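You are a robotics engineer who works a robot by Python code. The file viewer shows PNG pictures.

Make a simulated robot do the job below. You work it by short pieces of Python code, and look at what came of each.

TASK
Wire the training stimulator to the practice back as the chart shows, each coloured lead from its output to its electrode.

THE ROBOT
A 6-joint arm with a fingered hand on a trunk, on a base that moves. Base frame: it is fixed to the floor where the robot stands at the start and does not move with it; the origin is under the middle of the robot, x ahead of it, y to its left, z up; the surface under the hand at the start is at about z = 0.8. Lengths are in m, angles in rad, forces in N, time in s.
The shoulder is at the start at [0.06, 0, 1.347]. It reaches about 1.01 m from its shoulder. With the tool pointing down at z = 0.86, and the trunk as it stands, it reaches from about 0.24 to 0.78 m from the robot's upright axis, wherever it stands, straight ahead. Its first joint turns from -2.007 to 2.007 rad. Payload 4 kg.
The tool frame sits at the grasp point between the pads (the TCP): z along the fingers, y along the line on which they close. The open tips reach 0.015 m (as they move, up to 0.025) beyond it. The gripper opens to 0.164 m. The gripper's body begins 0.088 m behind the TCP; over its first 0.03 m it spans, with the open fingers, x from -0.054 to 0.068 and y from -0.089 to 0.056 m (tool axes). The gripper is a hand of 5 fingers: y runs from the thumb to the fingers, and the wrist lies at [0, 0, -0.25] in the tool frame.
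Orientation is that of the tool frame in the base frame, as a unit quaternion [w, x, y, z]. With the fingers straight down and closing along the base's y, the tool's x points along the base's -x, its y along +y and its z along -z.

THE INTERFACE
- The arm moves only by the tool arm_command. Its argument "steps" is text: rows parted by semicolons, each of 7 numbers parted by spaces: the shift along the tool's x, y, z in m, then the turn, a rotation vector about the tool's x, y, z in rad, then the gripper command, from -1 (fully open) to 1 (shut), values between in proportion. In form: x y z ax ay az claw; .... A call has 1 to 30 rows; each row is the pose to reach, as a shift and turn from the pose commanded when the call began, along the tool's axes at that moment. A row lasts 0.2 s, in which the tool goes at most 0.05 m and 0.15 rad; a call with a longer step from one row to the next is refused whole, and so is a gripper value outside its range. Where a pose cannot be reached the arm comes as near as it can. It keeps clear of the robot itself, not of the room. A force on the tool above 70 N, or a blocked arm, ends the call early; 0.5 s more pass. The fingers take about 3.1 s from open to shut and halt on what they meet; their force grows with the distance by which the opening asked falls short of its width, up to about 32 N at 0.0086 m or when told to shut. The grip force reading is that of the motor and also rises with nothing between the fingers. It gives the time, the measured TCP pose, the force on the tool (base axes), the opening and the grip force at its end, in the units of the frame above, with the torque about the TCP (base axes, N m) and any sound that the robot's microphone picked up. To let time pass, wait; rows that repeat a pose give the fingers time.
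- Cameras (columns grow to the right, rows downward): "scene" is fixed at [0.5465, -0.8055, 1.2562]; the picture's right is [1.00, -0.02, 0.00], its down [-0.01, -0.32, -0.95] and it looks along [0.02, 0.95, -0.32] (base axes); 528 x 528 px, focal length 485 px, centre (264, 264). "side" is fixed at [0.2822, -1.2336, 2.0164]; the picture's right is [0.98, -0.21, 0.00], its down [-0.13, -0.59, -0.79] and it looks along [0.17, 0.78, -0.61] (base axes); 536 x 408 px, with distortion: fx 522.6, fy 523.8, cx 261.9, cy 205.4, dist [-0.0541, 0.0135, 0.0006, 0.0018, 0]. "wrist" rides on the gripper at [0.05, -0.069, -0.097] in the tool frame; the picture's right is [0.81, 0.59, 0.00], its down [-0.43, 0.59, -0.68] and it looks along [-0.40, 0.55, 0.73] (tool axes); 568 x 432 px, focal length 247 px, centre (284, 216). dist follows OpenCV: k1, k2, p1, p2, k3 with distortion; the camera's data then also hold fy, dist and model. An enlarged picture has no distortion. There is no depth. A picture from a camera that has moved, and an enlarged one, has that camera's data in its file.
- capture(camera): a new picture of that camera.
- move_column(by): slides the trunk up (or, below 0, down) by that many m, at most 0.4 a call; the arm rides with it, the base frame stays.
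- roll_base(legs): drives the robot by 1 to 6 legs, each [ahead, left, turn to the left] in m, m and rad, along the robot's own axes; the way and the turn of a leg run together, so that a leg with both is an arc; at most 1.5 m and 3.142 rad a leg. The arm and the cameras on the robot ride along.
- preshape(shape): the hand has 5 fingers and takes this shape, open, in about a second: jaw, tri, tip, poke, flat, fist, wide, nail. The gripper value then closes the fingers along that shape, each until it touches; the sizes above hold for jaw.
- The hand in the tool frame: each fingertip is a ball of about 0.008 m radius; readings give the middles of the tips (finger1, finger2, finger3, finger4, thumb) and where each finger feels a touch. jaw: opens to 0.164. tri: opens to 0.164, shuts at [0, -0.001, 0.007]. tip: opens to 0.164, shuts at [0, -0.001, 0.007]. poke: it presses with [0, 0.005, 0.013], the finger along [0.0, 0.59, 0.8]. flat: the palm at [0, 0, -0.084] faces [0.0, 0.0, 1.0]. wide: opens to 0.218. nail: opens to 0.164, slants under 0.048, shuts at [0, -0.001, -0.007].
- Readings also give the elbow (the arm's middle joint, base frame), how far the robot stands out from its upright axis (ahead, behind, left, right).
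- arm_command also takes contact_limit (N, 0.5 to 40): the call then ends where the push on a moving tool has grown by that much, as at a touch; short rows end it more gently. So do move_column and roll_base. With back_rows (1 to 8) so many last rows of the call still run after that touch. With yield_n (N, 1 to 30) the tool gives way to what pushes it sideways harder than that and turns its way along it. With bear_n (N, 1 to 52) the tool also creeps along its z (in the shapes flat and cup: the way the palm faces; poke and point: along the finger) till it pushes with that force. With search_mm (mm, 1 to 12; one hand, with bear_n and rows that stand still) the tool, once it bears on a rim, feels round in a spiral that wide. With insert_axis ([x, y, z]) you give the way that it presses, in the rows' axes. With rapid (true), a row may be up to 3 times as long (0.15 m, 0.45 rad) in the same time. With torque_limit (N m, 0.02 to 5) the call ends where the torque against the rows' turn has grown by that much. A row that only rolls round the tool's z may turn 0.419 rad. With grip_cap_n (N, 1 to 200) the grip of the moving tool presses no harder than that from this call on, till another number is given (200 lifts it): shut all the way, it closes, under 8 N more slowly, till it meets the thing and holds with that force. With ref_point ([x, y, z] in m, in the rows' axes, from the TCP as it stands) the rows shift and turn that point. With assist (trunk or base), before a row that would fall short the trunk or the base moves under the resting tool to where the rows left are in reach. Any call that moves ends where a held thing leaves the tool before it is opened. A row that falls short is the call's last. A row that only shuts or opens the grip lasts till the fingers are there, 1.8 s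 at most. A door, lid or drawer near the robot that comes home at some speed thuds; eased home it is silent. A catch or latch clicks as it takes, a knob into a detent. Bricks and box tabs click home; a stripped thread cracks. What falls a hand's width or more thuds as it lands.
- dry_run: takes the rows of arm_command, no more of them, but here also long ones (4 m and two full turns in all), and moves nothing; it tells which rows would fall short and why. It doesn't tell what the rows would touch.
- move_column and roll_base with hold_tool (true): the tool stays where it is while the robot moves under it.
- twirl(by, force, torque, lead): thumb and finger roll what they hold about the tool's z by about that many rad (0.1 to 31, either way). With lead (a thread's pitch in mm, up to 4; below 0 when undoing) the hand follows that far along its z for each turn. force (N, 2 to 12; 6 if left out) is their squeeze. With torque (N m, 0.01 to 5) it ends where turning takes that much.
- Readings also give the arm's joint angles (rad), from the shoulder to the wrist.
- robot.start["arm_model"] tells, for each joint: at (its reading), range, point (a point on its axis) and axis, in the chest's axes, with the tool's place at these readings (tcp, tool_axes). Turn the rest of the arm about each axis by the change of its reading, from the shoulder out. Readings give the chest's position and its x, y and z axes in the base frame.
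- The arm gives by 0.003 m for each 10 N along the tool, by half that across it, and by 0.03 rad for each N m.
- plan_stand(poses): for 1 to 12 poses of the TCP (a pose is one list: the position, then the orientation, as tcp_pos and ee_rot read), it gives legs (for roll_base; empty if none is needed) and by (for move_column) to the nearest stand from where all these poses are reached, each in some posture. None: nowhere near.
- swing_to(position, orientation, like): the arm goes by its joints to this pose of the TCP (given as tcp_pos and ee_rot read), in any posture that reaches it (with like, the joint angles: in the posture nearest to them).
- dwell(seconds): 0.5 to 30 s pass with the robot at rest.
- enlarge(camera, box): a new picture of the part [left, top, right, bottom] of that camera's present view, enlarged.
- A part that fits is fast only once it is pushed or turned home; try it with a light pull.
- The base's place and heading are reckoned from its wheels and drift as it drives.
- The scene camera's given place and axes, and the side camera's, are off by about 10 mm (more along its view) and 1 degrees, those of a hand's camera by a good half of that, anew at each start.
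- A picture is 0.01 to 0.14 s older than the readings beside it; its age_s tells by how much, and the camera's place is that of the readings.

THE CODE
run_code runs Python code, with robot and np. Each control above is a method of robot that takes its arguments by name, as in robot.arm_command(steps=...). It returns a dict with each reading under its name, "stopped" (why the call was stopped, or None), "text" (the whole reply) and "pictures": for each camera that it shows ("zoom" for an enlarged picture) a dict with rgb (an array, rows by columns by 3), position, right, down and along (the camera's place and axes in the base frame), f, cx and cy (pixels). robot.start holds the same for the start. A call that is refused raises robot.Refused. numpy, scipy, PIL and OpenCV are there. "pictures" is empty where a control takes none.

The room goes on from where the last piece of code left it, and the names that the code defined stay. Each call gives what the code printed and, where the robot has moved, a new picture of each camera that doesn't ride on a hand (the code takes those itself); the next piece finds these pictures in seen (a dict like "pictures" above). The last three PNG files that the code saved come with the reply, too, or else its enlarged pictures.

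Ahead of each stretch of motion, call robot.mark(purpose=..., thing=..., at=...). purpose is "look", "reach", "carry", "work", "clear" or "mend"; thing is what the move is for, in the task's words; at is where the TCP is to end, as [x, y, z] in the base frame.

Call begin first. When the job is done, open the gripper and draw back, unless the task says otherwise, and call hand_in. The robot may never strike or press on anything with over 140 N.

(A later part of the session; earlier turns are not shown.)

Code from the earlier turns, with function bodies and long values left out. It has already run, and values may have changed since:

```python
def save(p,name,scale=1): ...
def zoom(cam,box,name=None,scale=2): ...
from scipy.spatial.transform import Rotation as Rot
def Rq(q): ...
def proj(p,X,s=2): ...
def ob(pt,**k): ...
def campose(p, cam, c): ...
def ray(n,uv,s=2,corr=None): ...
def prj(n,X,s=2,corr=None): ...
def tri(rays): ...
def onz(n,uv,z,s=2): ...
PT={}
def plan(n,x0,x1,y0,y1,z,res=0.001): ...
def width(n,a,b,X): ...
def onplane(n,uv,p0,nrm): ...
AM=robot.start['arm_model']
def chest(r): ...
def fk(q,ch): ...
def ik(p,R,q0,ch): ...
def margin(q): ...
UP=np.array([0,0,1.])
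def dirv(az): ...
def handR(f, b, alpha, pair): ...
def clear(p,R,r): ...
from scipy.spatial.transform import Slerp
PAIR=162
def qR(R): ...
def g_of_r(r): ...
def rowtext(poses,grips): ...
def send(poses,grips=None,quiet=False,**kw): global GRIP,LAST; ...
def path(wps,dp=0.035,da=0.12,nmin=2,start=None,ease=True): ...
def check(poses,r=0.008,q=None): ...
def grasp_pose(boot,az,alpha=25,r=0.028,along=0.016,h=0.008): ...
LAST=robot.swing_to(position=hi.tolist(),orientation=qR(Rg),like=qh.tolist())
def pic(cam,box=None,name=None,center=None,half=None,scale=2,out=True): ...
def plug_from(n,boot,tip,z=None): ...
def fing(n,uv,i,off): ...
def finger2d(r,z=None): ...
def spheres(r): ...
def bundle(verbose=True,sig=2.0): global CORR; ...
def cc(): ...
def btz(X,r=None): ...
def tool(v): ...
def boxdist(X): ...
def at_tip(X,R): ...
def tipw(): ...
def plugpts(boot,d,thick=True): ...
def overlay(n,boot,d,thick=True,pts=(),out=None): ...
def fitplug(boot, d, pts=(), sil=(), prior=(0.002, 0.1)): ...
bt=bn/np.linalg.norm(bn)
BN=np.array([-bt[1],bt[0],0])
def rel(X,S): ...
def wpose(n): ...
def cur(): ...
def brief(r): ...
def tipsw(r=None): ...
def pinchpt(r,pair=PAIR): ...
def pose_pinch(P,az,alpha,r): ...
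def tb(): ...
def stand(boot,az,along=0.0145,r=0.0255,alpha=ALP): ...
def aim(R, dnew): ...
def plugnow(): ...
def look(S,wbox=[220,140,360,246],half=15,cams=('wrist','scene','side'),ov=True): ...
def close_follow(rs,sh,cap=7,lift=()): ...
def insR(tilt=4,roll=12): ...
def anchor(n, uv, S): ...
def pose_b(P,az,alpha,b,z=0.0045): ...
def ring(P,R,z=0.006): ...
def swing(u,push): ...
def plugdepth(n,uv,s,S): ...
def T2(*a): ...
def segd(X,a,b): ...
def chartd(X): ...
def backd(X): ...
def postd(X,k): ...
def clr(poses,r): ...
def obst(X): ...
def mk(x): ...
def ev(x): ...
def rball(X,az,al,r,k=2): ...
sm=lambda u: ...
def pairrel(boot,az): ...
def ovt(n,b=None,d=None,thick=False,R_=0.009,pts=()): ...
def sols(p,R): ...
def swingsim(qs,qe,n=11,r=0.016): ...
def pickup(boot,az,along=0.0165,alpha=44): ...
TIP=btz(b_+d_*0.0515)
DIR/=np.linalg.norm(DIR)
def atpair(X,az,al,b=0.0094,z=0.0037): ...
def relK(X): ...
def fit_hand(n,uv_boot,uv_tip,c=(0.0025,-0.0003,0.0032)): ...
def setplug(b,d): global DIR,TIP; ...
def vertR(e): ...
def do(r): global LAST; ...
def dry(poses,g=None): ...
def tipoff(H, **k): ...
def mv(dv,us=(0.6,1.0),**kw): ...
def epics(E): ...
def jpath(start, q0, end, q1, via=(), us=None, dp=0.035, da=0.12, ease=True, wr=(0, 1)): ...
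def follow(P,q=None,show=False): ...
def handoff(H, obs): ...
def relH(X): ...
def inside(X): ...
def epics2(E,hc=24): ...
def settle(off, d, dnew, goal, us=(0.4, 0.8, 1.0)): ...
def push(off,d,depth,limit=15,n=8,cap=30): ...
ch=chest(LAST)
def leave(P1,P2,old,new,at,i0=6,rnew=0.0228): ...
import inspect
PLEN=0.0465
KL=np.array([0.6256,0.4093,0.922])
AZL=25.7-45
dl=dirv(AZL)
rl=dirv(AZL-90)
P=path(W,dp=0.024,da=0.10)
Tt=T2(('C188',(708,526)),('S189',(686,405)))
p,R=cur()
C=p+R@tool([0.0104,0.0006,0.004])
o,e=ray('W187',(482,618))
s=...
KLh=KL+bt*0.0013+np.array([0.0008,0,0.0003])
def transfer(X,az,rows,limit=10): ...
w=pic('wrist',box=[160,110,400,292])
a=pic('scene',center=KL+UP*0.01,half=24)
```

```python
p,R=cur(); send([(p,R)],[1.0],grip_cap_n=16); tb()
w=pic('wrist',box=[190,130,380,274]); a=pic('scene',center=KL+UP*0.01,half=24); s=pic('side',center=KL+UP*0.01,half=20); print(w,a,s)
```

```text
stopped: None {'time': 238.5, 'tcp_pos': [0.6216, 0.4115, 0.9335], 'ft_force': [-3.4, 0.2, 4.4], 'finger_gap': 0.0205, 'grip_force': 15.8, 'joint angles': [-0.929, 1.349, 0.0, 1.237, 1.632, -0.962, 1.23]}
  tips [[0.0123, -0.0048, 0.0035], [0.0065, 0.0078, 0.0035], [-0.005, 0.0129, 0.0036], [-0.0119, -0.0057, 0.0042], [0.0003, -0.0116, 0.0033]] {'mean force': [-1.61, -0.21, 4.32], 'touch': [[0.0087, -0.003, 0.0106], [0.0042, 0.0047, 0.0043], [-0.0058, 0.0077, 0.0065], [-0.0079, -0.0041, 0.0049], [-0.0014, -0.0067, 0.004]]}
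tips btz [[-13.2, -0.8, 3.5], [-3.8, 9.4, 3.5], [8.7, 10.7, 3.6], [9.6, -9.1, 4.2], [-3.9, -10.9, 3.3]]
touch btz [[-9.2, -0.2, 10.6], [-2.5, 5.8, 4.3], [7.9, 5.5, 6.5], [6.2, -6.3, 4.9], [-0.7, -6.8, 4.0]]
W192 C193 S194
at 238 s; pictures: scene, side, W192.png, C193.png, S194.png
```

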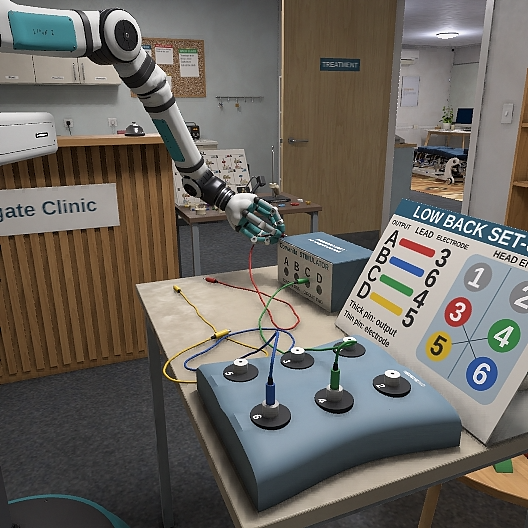

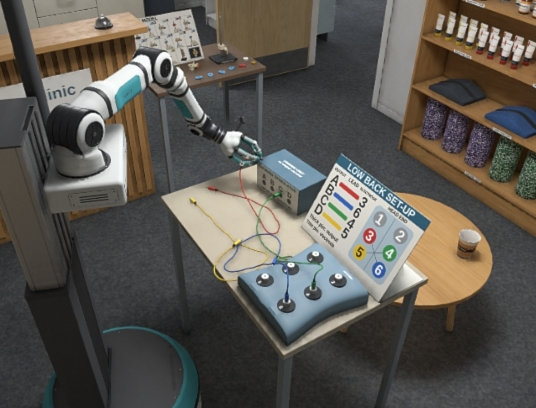

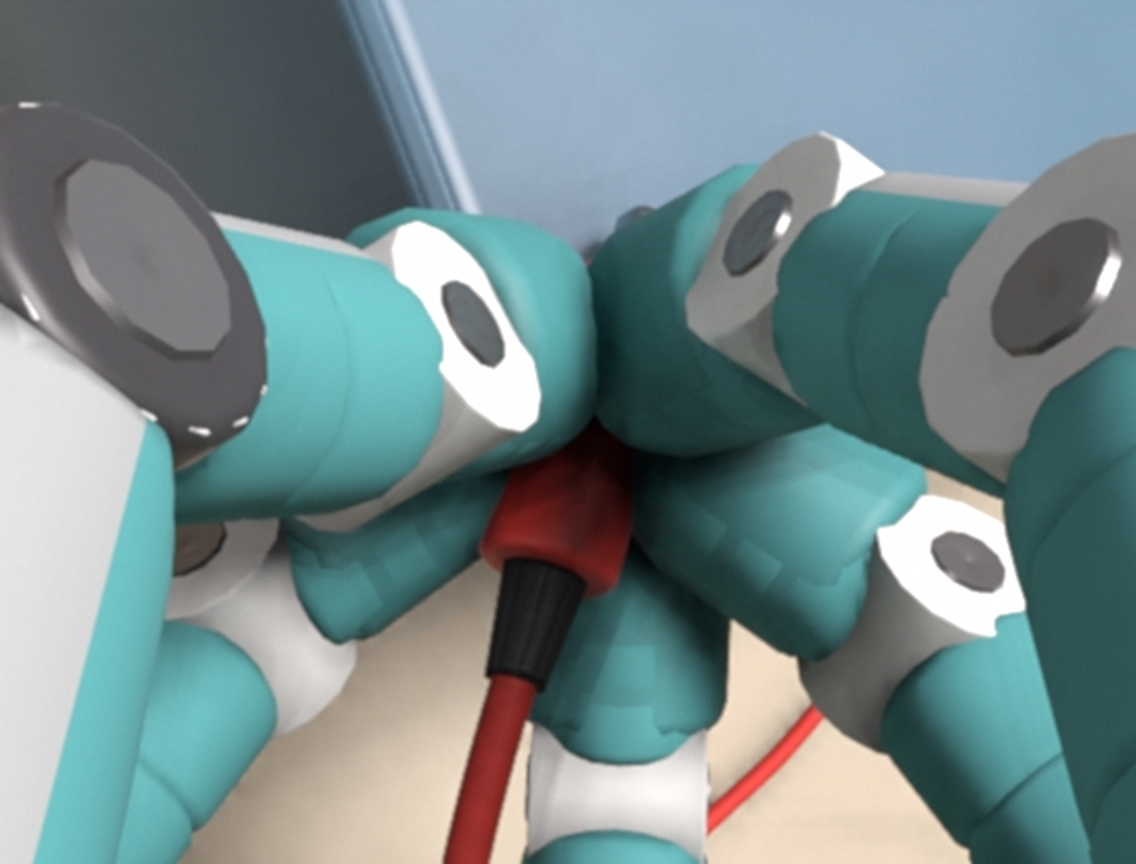

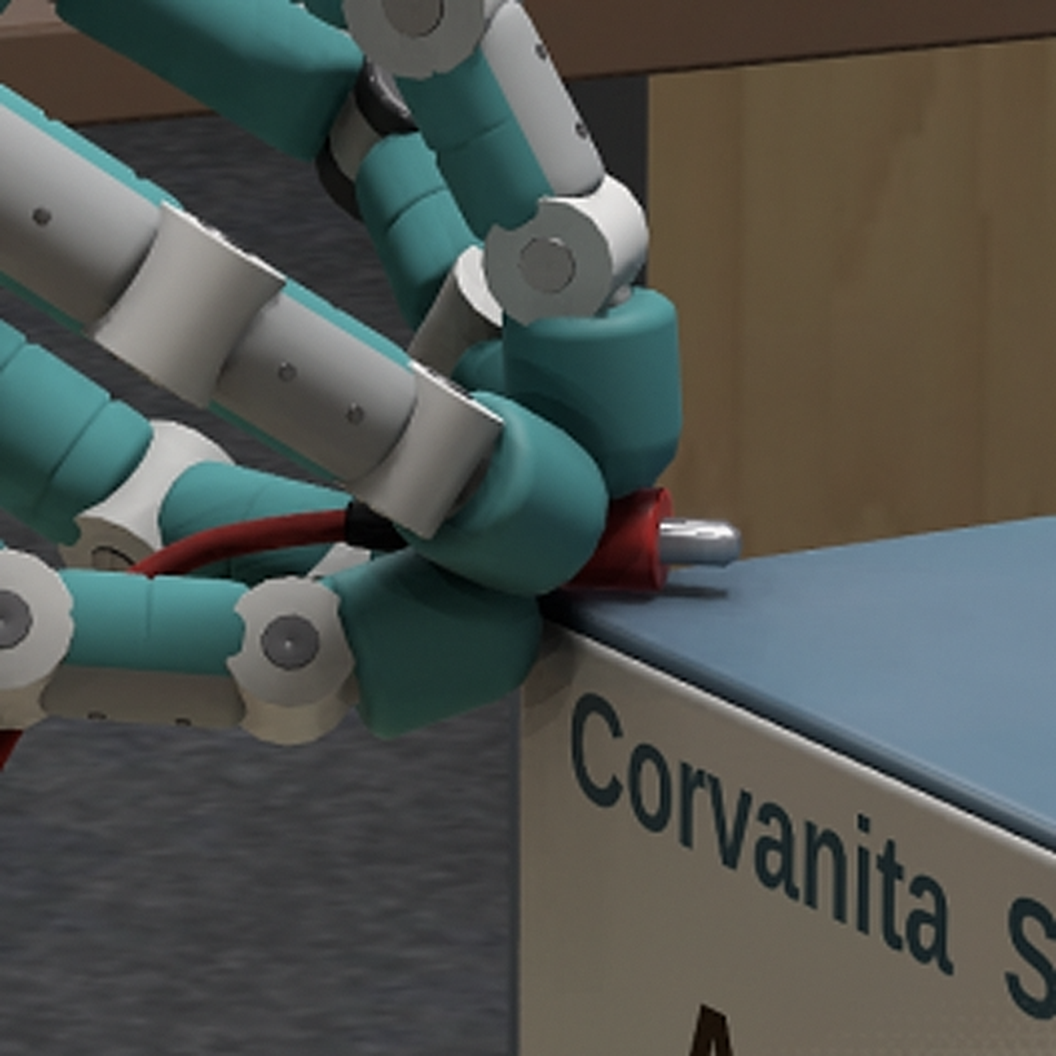

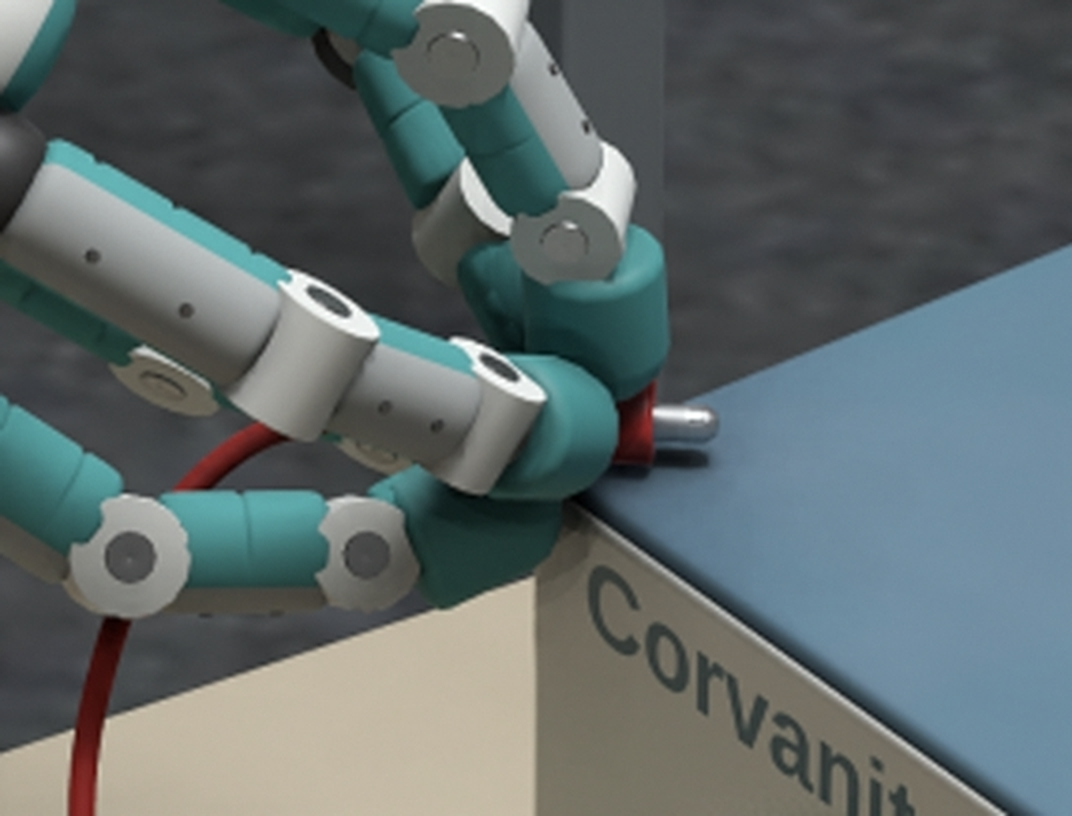

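```python
b=T2(('W192',(516,676)),('C193',(346,522))); t=T2(('W192',(641,217)),('C193',(741,543)),('S194',(719,423)))
print(b,t,np.linalg.norm(t-b),btz(b),btz(t)); d=(t-b)/np.linalg.norm(t-b); setplug(t-d*PLEN,d)
A=PT['A']
for al in (20,25,33):
  for roll in (0,12):
    R=Rot.from_rotvec(-BN*np.radians(roll)).as_matrix()@handR(BN,-UP,al,PAIR); C=A-BN*0.022; p=C-R@tool([0,0,0.004])
    print(al,roll,[q.round(2) for q in sols(p,R)][:1]); clr([(p,R)],0.012)
```

```text
[0.60555992 0.41620009 0.93078164] [0.65060656 0.40404575 0.93039446] 0.046659161403775885 [ 0.01144009  0.00145781 -0.01457703] [-0.01207611 -0.00198038  0.02557574]
TIP [-0.0121 -0.002   0.0256] DIR [-0.504 -0.074  0.861] alpha 30.4
20 0 [array([-0.63,  1.49,  0.  ,  1.56,  0.19, -1.13,  1.86])]
{'box': (np.float64(7.3), 0), 'table': (np.float64(25.9), 0)}
20 12 [array([-0.67,  1.49,  0.  ,  1.54,  0.32, -1.13,  1.62])]
{'box': (np.float64(7.3), 0), 'table': (np.float64(21.3), 0), 'Rnb': (np.float64(29.2), 0)}
25 0 [array([-0.63,  1.43,  0.  ,  1.59,  0.2 , -1.02,  1.86])]
{'box': (np.float64(6.4), 0)}
25 12 [array([-0.68,  1.44,  0.  ,  1.57,  0.35, -1.02,  1.6 ])]
{'box': (np.float64(6.4), 0), 'table': (np.float64(25.8), 0)}
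33 0 [array([-0.62,  1.36,  0.  ,  1.62,  0.2 , -0.83,  1.84])]
{'box': (np.float64(5.1), 0)}
33 12 [array([-0.68,  1.37,  0.  ,  1.59,  0.42, -0.84,  1.55])]
{'box': (np.float64(5.1), 0)}
at 238 s; pictures: none, as the robot has not moved
```

```python
p,R=cur(); T0=tipw()
def thickR(roll=12,d=BN):
    R=aim(handR(BN,-UP,np.degrees(np.arctan2(-DIR[0],DIR[2])),PAIR),d)
    return Rot.from_rotvec(-d*np.radians(roll)).as_matrix()@R
Rf=Rot.from_rotvec(np.cross(BN,UP)*np.radians(5)).as_matrix()@thickR()   # expects the plug to settle about 5 deg in the grip
sl=Slerp([0,1],Rot.from_matrix([R,Rf])); Rm=lambda u: sl(u).as_matrix()
W=[(p+UP*0.009-dl*0.004,R),at_tip(KL-BN*0.012-bt*0.015+UP*0.014,Rm(0.3)),at_tip(A-BN*0.032+bt*0.012+UP*0.042,Rm(0.7)),at_tip(A-BN*0.020+UP*0.002,Rf)]
P=path(W,dp=0.018,da=0.10); follow(P); clr(P,0.012)
print([round(boxdist(np.array([p+R@tool(TIP)]))[0]*1e3,1) for p,R in P])
print((Rf@tool(DIR)).round(3))
```

```text
Traceback (most recent call last):
  File "code163", line 8, in <module>
    P=path(W,dp=0.018,da=0.10); follow(P); clr(P,0.012)
                                ~~~~~~^^^
  File "code124", line 20, in follow
    q2,e=ik(p,R,c,ch)
         ~~^^^^^^^^^^
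  File "code11", line 17, in ik
    s=least_squares(f,np.array(q0)[JI],method='lm'); q=np.zeros(7);q[JI]=s.x
  File "code11", line 16, in f
    return np.r_[pp-p,0.2*Rot.from_matrix(RR@R.T).as_rotvec()]
                          ~~~~~~~~~~~~~~~^^^^^^^^
ValueError: Expected `matrix` to have shape (3, 3) or (N, 3, 3), got (3,)
at 238 s; pictures: none, as the robot has not moved
```

```python
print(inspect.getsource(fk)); print(robot.start['arm_model'].keys() if hasattr(robot.start['arm_model'],'keys') else '')
import types
used=set()
for k,v in list(globals().items()):
    if isinstance(v,types.FunctionType) and v.__globals__ is globals():
        def walk(c):
            used.update(c.co_names)
            for x in c.co_consts:
                if isinstance(x,types.CodeType): walk(x)
        walk(v.__code__)
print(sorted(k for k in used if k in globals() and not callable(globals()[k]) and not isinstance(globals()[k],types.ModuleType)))
```

```text
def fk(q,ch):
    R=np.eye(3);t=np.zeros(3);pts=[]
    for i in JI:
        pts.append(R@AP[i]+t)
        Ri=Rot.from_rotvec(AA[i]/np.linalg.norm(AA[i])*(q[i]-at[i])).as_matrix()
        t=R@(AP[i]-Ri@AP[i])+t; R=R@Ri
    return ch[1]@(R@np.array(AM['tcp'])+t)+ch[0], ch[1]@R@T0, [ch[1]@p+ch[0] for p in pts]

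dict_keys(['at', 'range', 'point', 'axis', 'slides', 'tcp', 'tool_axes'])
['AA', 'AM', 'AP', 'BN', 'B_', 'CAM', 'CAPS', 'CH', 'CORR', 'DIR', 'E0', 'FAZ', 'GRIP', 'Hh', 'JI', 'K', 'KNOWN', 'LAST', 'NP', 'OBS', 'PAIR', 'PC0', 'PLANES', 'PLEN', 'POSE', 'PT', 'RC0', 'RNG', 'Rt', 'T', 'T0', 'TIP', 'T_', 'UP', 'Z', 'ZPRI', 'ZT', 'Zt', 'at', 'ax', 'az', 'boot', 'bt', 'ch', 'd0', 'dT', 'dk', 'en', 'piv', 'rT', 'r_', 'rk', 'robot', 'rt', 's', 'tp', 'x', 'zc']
at 238 s; pictures: none, as the robot has not moved
```

```python
p,R=cur()
for M in (np.array(AM['tool_axes']),np.array(AM['tool_axes']).T):
    T0=M; pp,RR,_=fk(np.array(LAST['joint angles']),ch); print(M.round(2).tolist(),(pp-p).round(4),Rot.from_matrix(RR@R.T).magnitude())
T0=np.array(AM['tool_axes']).T
P=path(W,dp=0.018,da=0.10); follow(P); clr(P,0.012)
print([round(boxdist(np.array([p+R@tool(TIP)]))[0]*1e3,1) for p,R in P])
print((Rf@tool(DIR)).round(3))
```

```text
[[-1.0, -0.0, -0.0], [-0.0, 1.0, 0.0], [0.0, 0.0, -1.0]] [-0.0012 -0.0063  0.0037] 0.006733022042642419
[[-1.0, -0.0, 0.0], [-0.0, 1.0, 0.0], [-0.0, 0.0, -1.0]] [-0.0012 -0.0063  0.0037] 0.007197438219001693
rows 14 margin 0.34 step 0.12 [-0.74  1.44  0.    1.61  0.49 -1.07  1.61]
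{'box': (np.float64(-1.1), 0), 'table': (np.float64(25.7), 13)}
[np.float64(14.1), np.float64(15.4), np.float64(16.4), np.float64(22.7), np.float64(18.9), np.float64(15.8), np.float64(21.2), np.float64(27.1), np.float64(31.4), np.float64(32.5), np.float64(29.9), np.float64(25.9), np.float64(22.2), np.float64(20.0)]
[0.898 0.432 0.087]
at 238 s; pictures: none, as the robot has not moved
```

```python
robot.mark(purpose='carry',thing='red lead, thick plug to output A',at=P[-1][0].round(3).tolist())
send(P,1.0,grip_cap_n=24); tb()
def spics(S,hc=22):
    w=pic('wrist',box=[200,105,390,249]); a=pic('scene',center=S-BN*0.015,half=hc); s=pic('side',center=S-BN*0.015,half=18); print(w,a,s)
    for n in (w,a,s): print(n,'tip',prj(n,tipw()).round(0),'hole',prj(n,S).round(0))
spics(A)
```

```text
stopped: None {'time': 241.7, 'tcp_pos': [0.6003, 0.3435, 0.8543], 'ft_force': [0.8, 1.1, 0.1], 'finger_gap': 0.0195, 'grip_force': 23.9, 'joint angles': [-0.723, 1.436, 0.0, 1.628, 0.471, -1.093, 1.632]}
  tips [[0.009, -0.004, 0.0026], [0.0071, 0.0069, 0.0034], [-0.0041, 0.0119, 0.0026], [-0.0109, -0.0059, 0.0033], [-0.0004, -0.0097, 0.0029]] {'touch': [[0.0064, -0.002, 0.0037], [0.0047, 0.0056, 0.0029], [-0.0032, 0.0083, 0.0028], [-0.0068, -0.0029, 0.0024], [-0.0002, -0.006, 0.0039]]}
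tips btz [[-9.8, -1.0, 2.6], [-4.6, 8.8, 3.4], [7.6, 10.1, 2.6], [8.5, -9.0, 3.3], [-2.6, -9.3, 2.9]]
touch btz [[-6.7, 0.1, 3.7], [-2.7, 6.8, 2.9], [5.6, 6.9, 2.8], [5.6, -4.9, 2.4], [-1.7, -5.8, 3.9]]
W195 C196 S197
W195 tip [581. 373.] hole [592. 194.]
C196 tip [510. 535.] hole [652. 496.]
S197 tip [523. 425.] hole [625. 360.]
at 242 s; pictures: scene, side, W195.png, C196.png, S197.png
```

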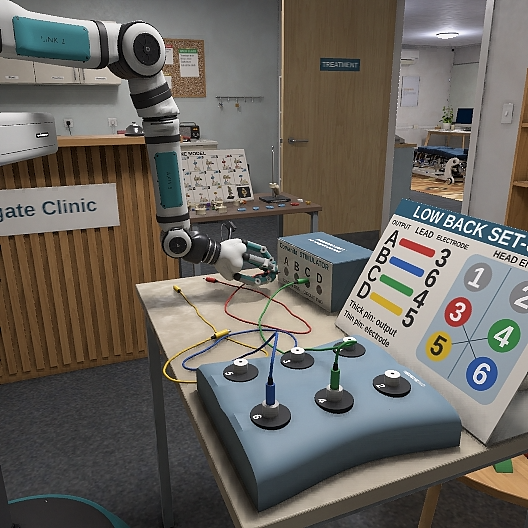

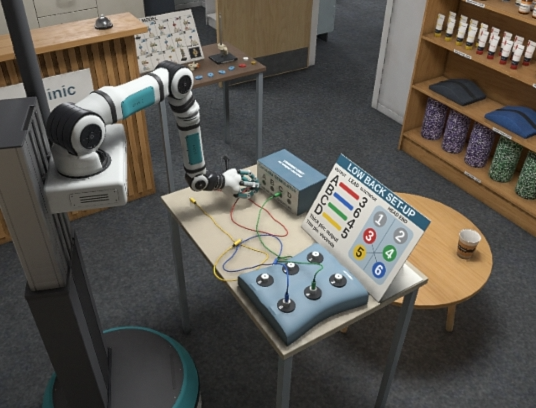

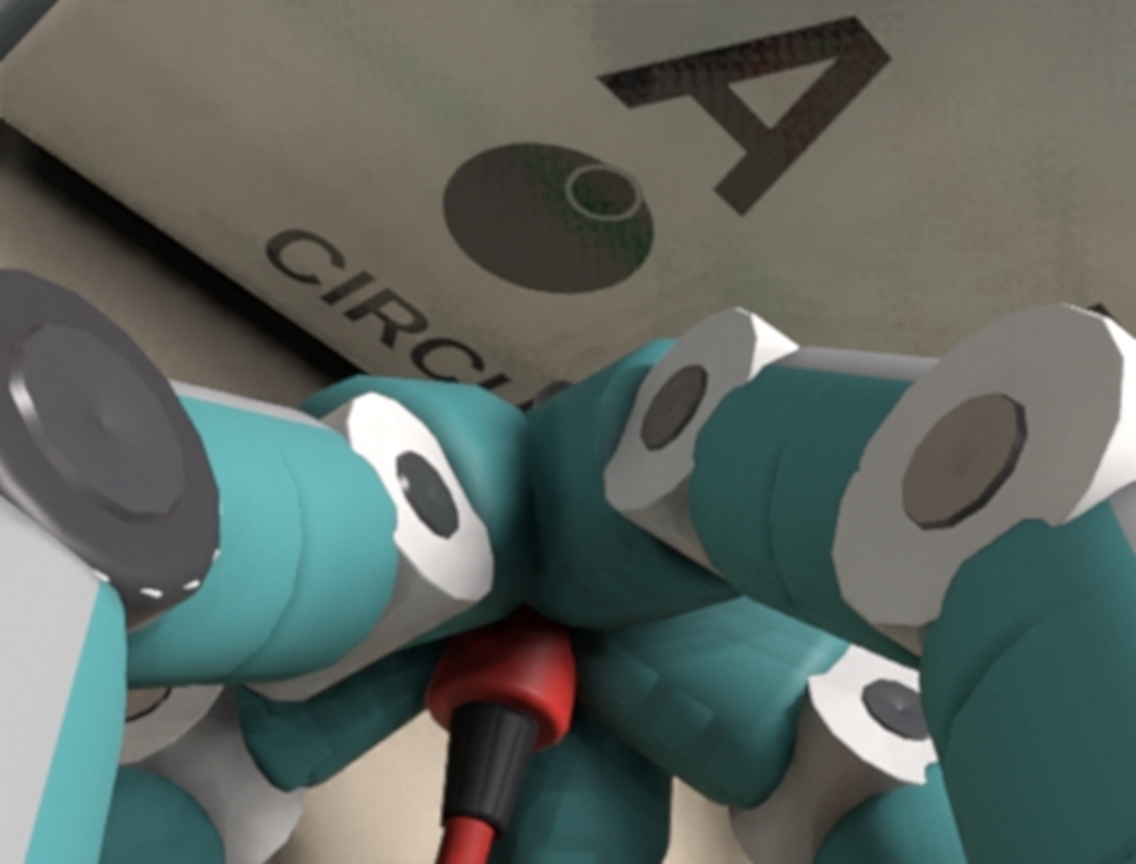

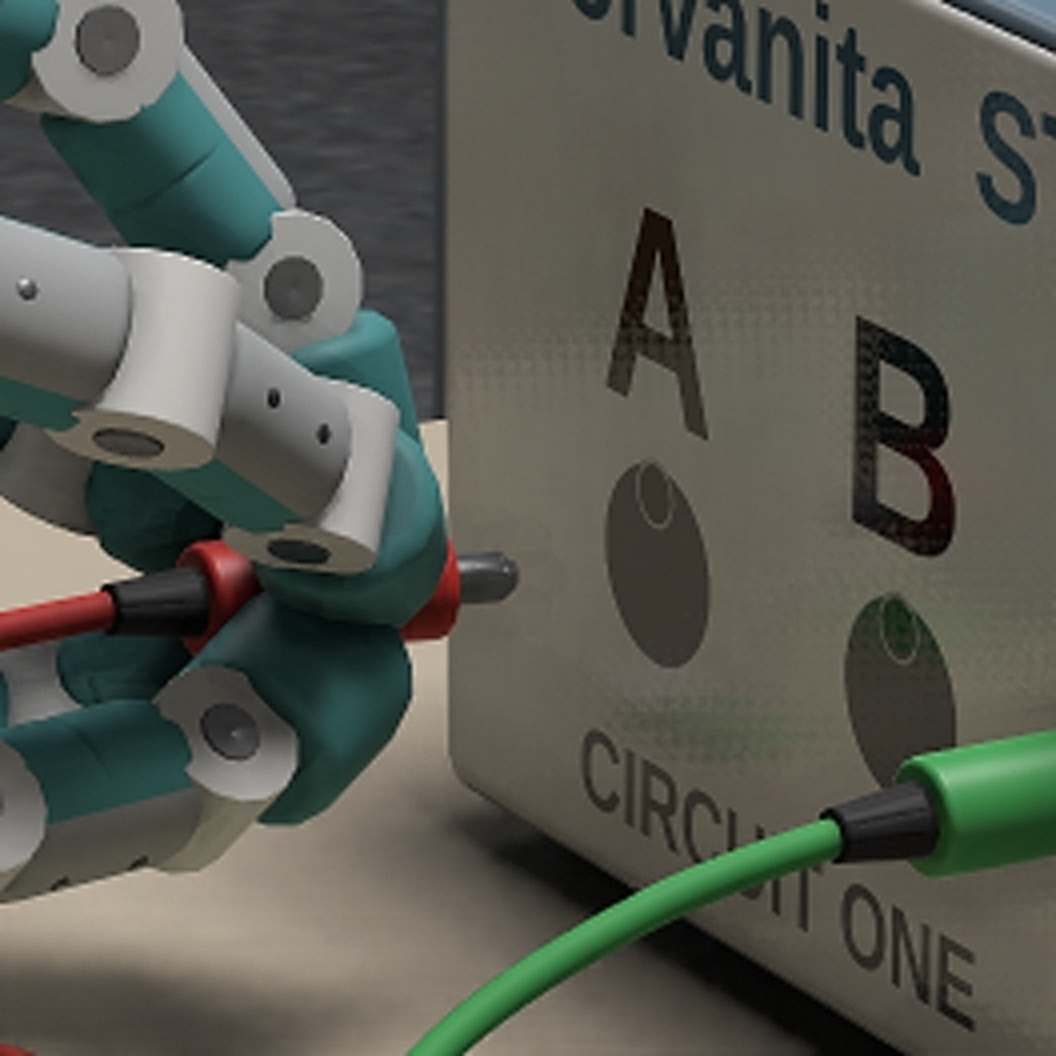

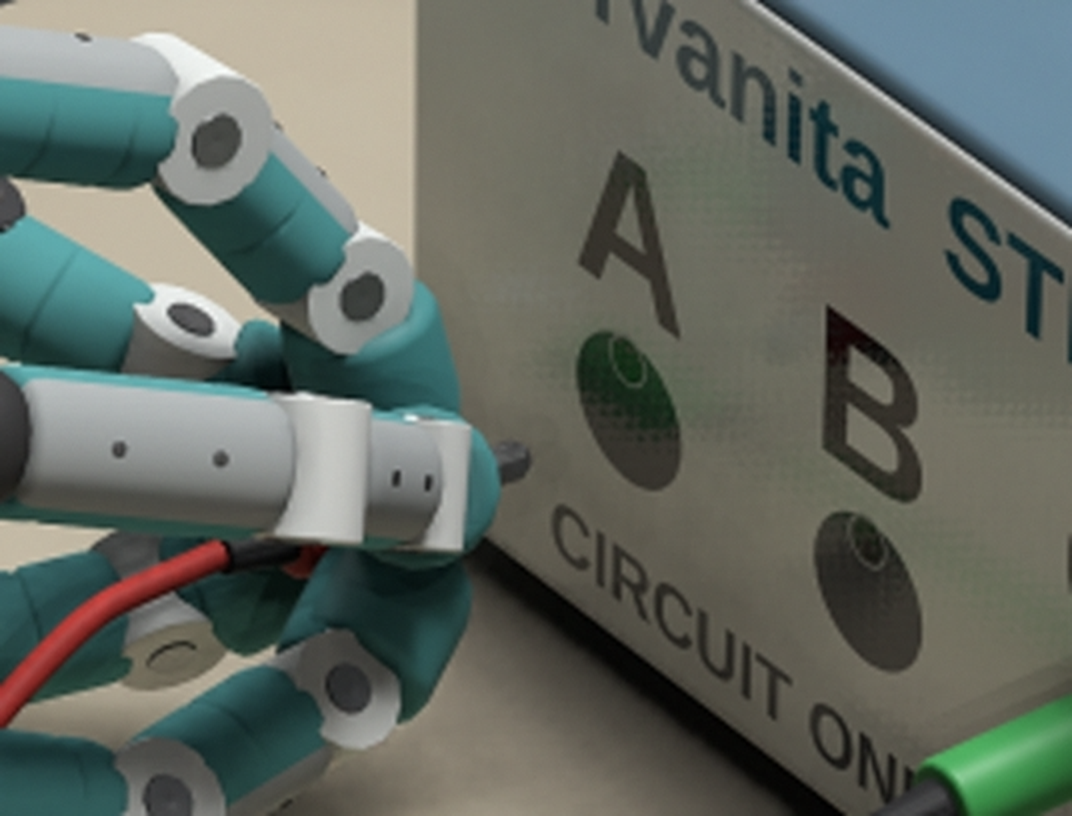

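```python
def measure(S,**k):
    # k: picture=(hole uv, tip uv or None, boot uv or None); returns tip offset from the hole and the plug's direction
    sh={n:anchor(n,v[0],S) for n,v in k.items()}
    t=tri([ray(n,v[1]) for n,v in k.items() if v[1] is not None]); b=tri([ray(n,v[2]) for n,v in k.items() if v[2] is not None])
    for n,v in k.items(): print(n,'tip res',None if v[1] is None else (prj(n,t)-v[1]).round(0),'boot res',None if v[2] is None else (prj(n,b)-v[2]).round(0))
    d=t-b; L=np.linalg.norm(d); d/=L; w=[n for n in k if n[0]=='W'][0]
    setplug(t-sh[w]-d*PLEN,d)
    print('len %.4f'%L,'off',((t-S)*1e3).round(2),'BN,bt,z',(np.array([(t-S)@BN,(t-S)@bt,(t-S)[2]])*1e3).round(2),'az %.1f el %.1f'%(np.degrees(np.arctan2(d[1],d[0])),np.degrees(np.arcsin(d[2]))))
    return t-S,d
off,d=measure(A,W195=((603,192),(560,392),(471,820)),C196=((654,495),(516,575),(110,610)),S197=((628,361),(528,458),(226,556)))
b0=A+off-d*PLEN; overlay('W195',b0,d); overlay('C196',b0,d)
```

```text
anchor [-0.6  0.4 -0.9]
anchor [-0.2 -0.  -0.1]
anchor [-0.3  0.2  0.1]
W195 tip res [ 2. -2.] boot res [-3.  5.]
C196 tip res [-2.  2.] boot res [4. 0.]
S197 tip res [-0.  0.] boot res [-0. -2.]
TIP [-0.0087 -0.0015  0.0276] DIR [-0.356 -0.042  0.934] alpha 20.9
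len 0.0466 off [-15.72 -12.04  -4.9 ] BN,bt,z [-19.39   4.03  -4.9 ] az 22.2 el -3.7
at 242 s; pictures: W195_o.png, C196_o.png
```

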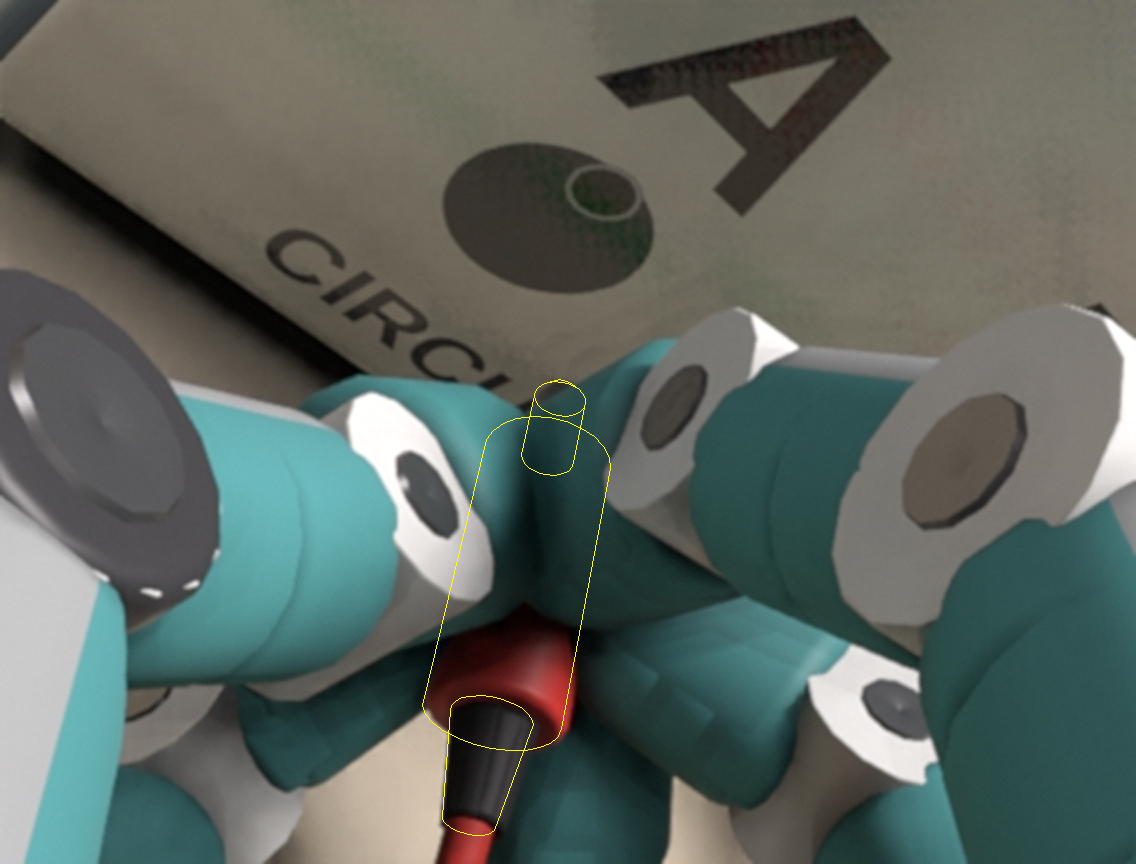

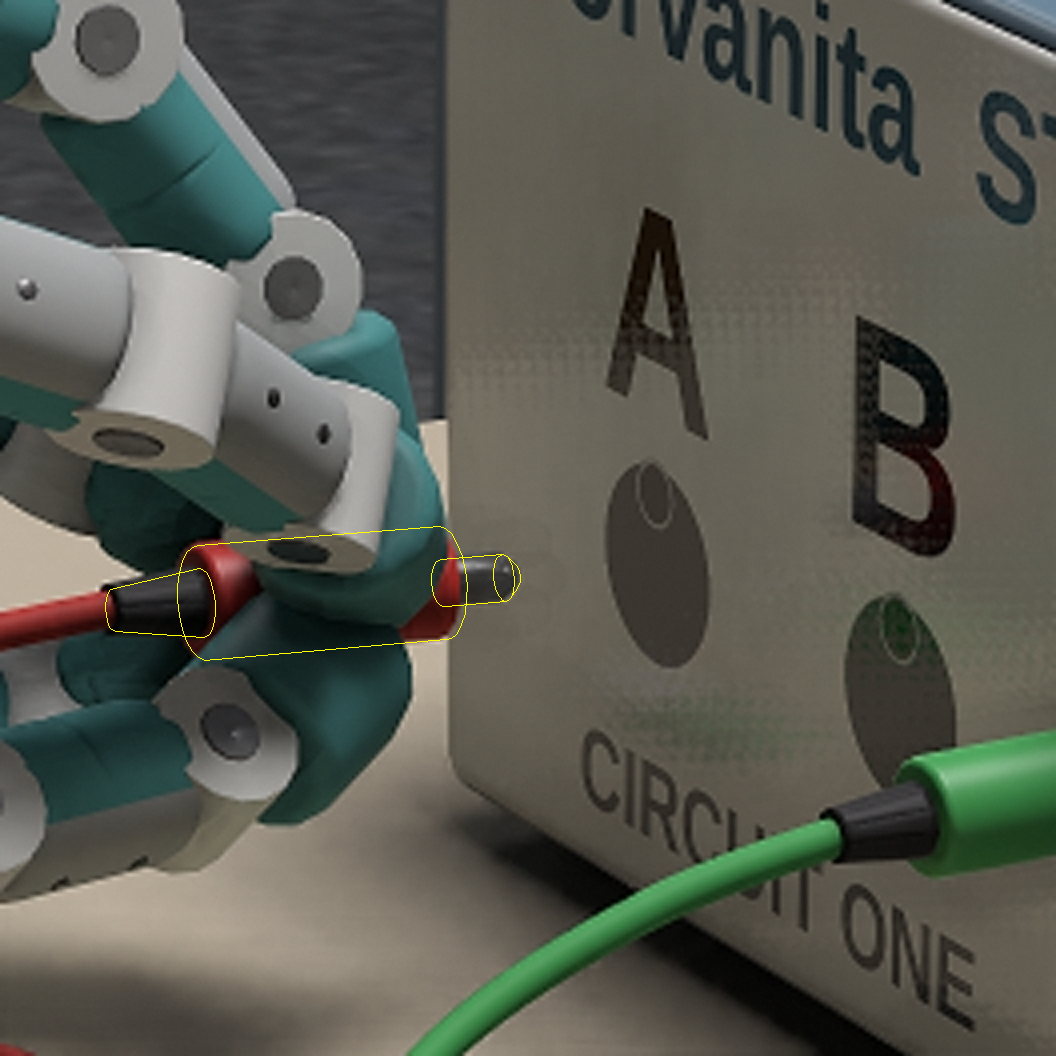

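```python
settle(off,d,BN,-BN*0.0025,us=(0.3,0.65,0.9,1.0,1.0)); tb()
def spics2(S,hc=14):
    w=pic('wrist',box=[250,135,345,207]); a=pic('scene',center=S-BN*0.015,half=hc); s=pic('side',center=S-BN*0.008,half=12); print(w,a,s)
    for n in (w,a,s): print(n,'tip',prj(n,tipw()).round(0),'hole',prj(n,S).round(0))
spics2(A)
```

```text
stopped: None {'time': 243.0, 'tcp_pos': [0.6149, 0.3528, 0.8555], 'ft_force': [-0.7, -0.5, -0.3], 'finger_gap': 0.0195, 'grip_force': 24.1, 'joint angles': [-0.693, 1.473, 0.0, 1.578, 0.374, -1.138, 1.642]}
  tips [[0.009, -0.004, 0.0026], [0.0071, 0.0069, 0.0034], [-0.0041, 0.0119, 0.0026], [-0.0109, -0.0059, 0.0033], [-0.0004, -0.0097, 0.0029]] {'touch': [[0.0065, -0.002, 0.004], [0.0038, 0.0049, 0.0037], [-0.0023, 0.0081, 0.0029], [-0.0067, -0.0028, 0.0029], [0.0004, -0.0058, 0.0041]]}
tips btz [[-9.8, -1.0, 2.6], [-4.6, 8.8, 3.4], [7.6, 10.1, 2.6], [8.5, -9.0, 3.3], [-2.6, -9.3, 2.9]]
touch btz [[-6.8, 0.1, 4.0], [-2.1, 5.8, 3.7], [4.7, 7.0, 2.9], [5.5, -4.7, 2.9], [-2.2, -5.4, 4.1]]
W198 C199 S200
W198 tip [527. 419.] hole [569. 406.]
C199 tip [657. 487.] hole [694. 485.]
S200 tip [574. 389.] hole [598. 388.]
at 243 s; pictures: scene, side, W198.png, C199.png, S200.png
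```

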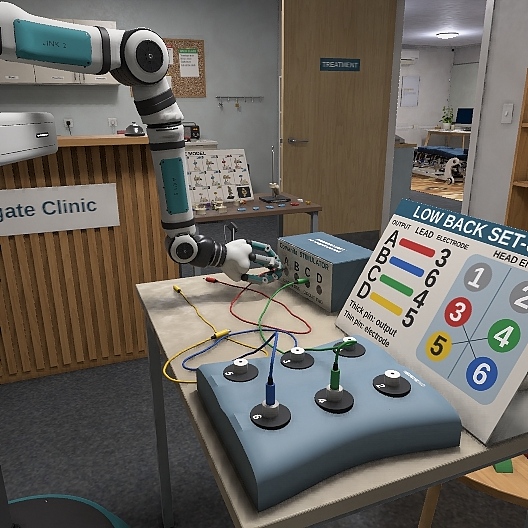

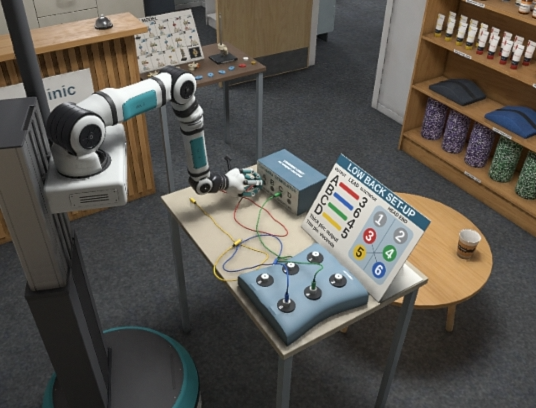

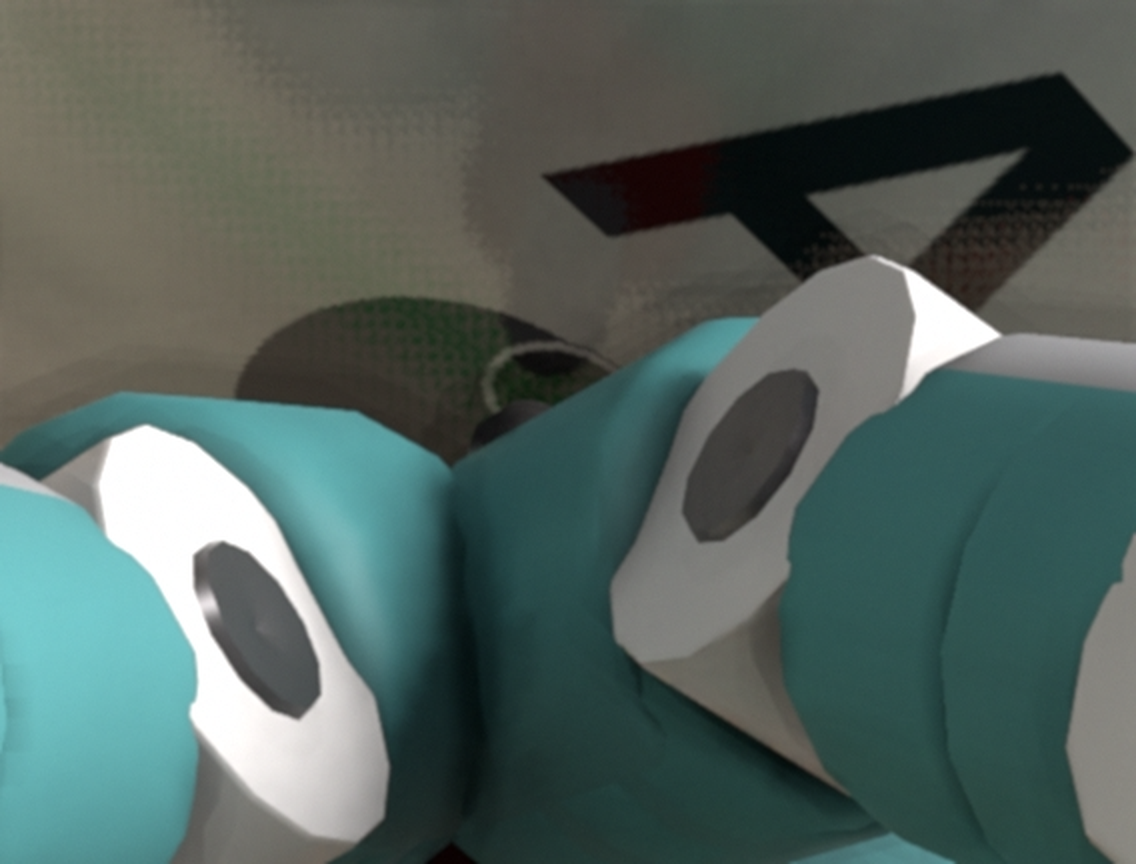

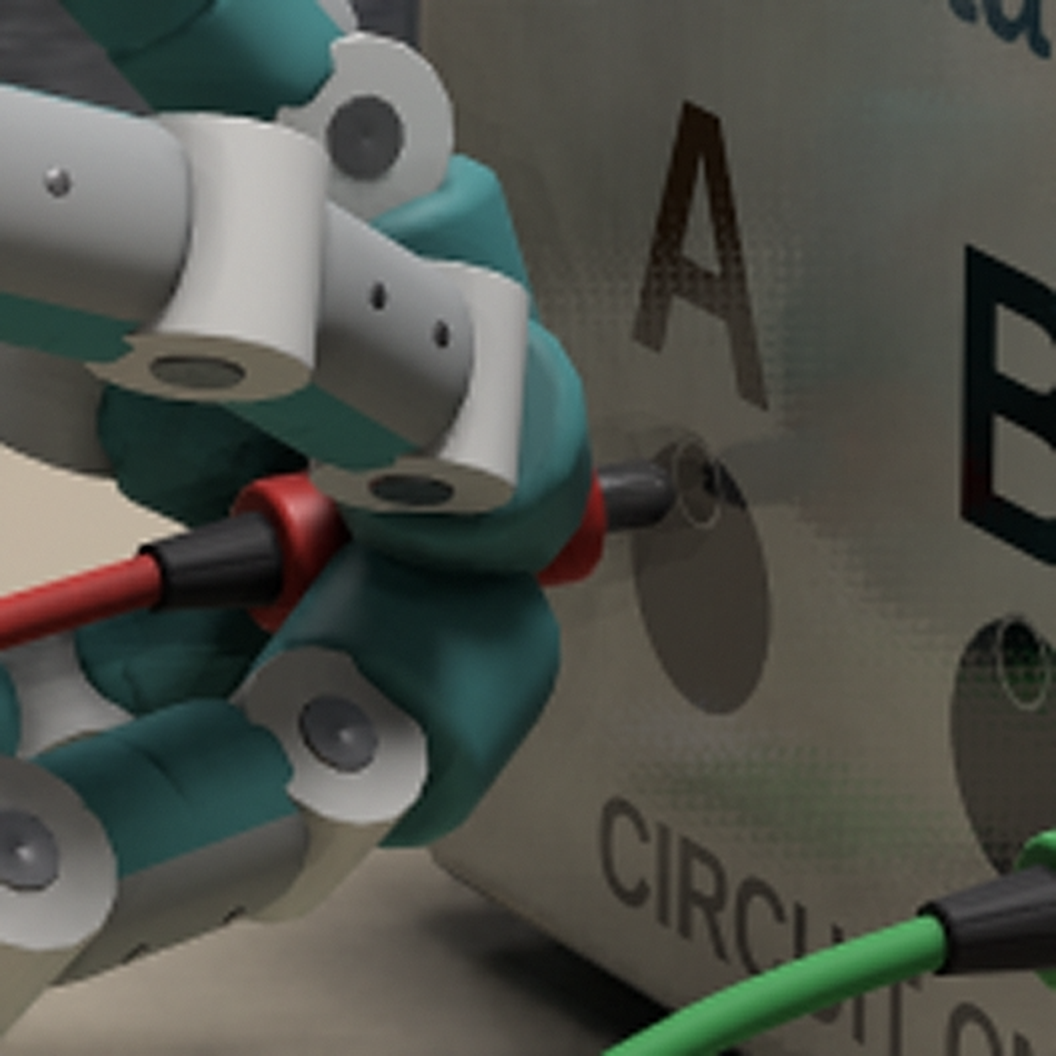

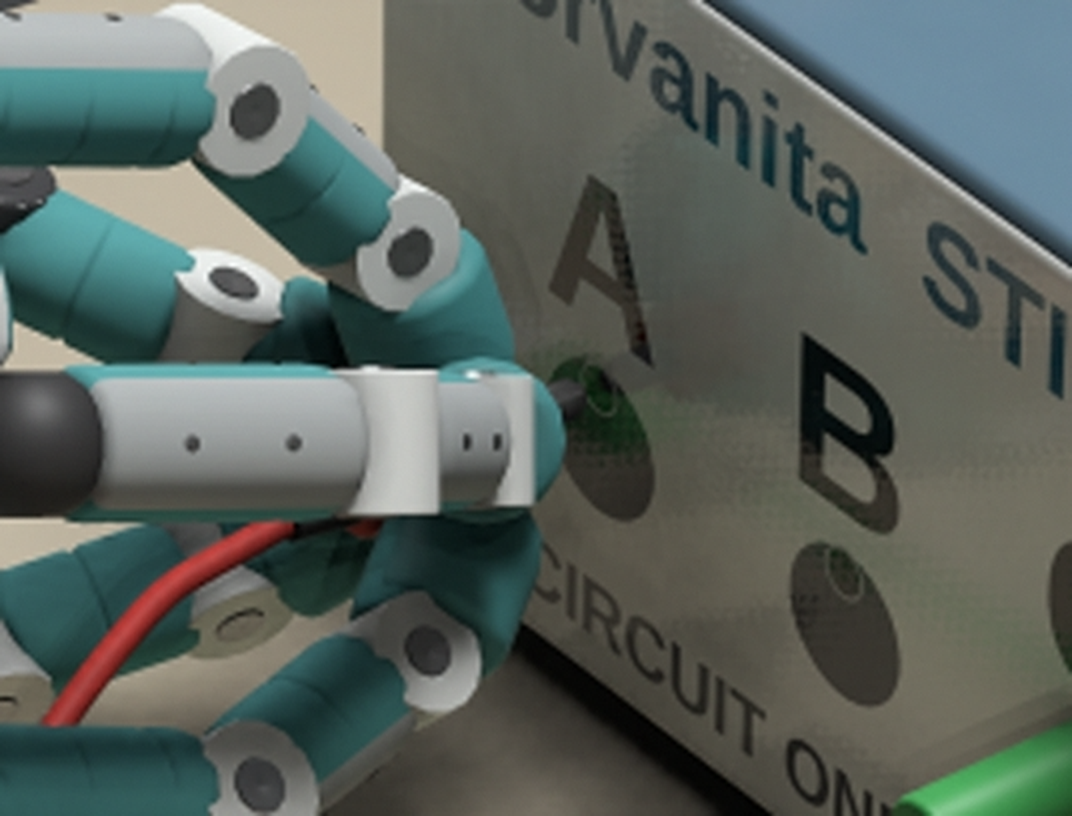

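```python
off=tipoff(A,W198=((565,401),(527,423)),C199=((697,484),(672,493)),S200=((601,390),(586,393)))
print('BN,bt,z',(np.array([off@BN,off@bt,off[2]])*1e3).round(2))
if np.linalg.norm(off-BN*(off@BN))<0.0016:
    robot.mark(purpose='work',thing='red lead, thick plug into output A',at=(cur()[0]+BN*0.011).round(3).tolist())
    push(off,BN,0.017,limit=14); print(LAST.get('heard'))
    print(pic('scene',center=A-BN*0.015,half=14),pic('wrist',box=[200,105,390,249]))
```

```text
anchor [-0.  -0.3  0. ]
anchor [-0.3 -0.  -0.1]
anchor [-0.4  0.2  0.2]
tip-hole [-1.98  0.42 -0.84] [('W198', [3.0, -5.0]), ('C199', [-0.0, -0.0]), ('S200', [-1.0, 2.0])]
BN,bt,z [-1.6  -1.24 -0.84]
stopped: None {'time': 245.1, 'tcp_pos': [0.6261, 0.3584, 0.8569], 'ft_force': [-9.7, -3.9, 3.2], 'finger_gap': 0.0189, 'grip_force': 29.7, 'joint angles': [-0.682, 1.48, 0.0, 1.538, 0.368, -1.105, 1.628]}
  tips [[0.0075, -0.0033, 0.0015], [0.0053, 0.008, 0.0021], [-0.0041, 0.0119, 0.0026], [-0.0108, -0.0056, 0.0031], [-0.0003, -0.01, 0.0028]] {'touch': [[0.005, -0.002, 0.0051], [0.0034, 0.0043, 0.0038], [-0.0026, 0.0074, 0.003], [-0.0071, -0.0033, 0.0037], [-0.0007, -0.0064, 0.0034]], 'heard': 'snap'}
tips btz [[-8.2, -0.8, 1.5], [-2.6, 9.2, 2.1], [7.6, 10.1, 2.6], [8.5, -8.7, 3.1], [-2.8, -9.6, 2.8]]
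touch btz [[-5.4, -0.4, 5.1], [-1.9, 5.1, 3.8], [4.8, 6.2, 3.0], [5.7, -5.3, 3.7], [-1.3, -6.3, 3.4]]
snap
C201 W202
at 245 s; pictures: scene, side, C201.png, W202.png
```

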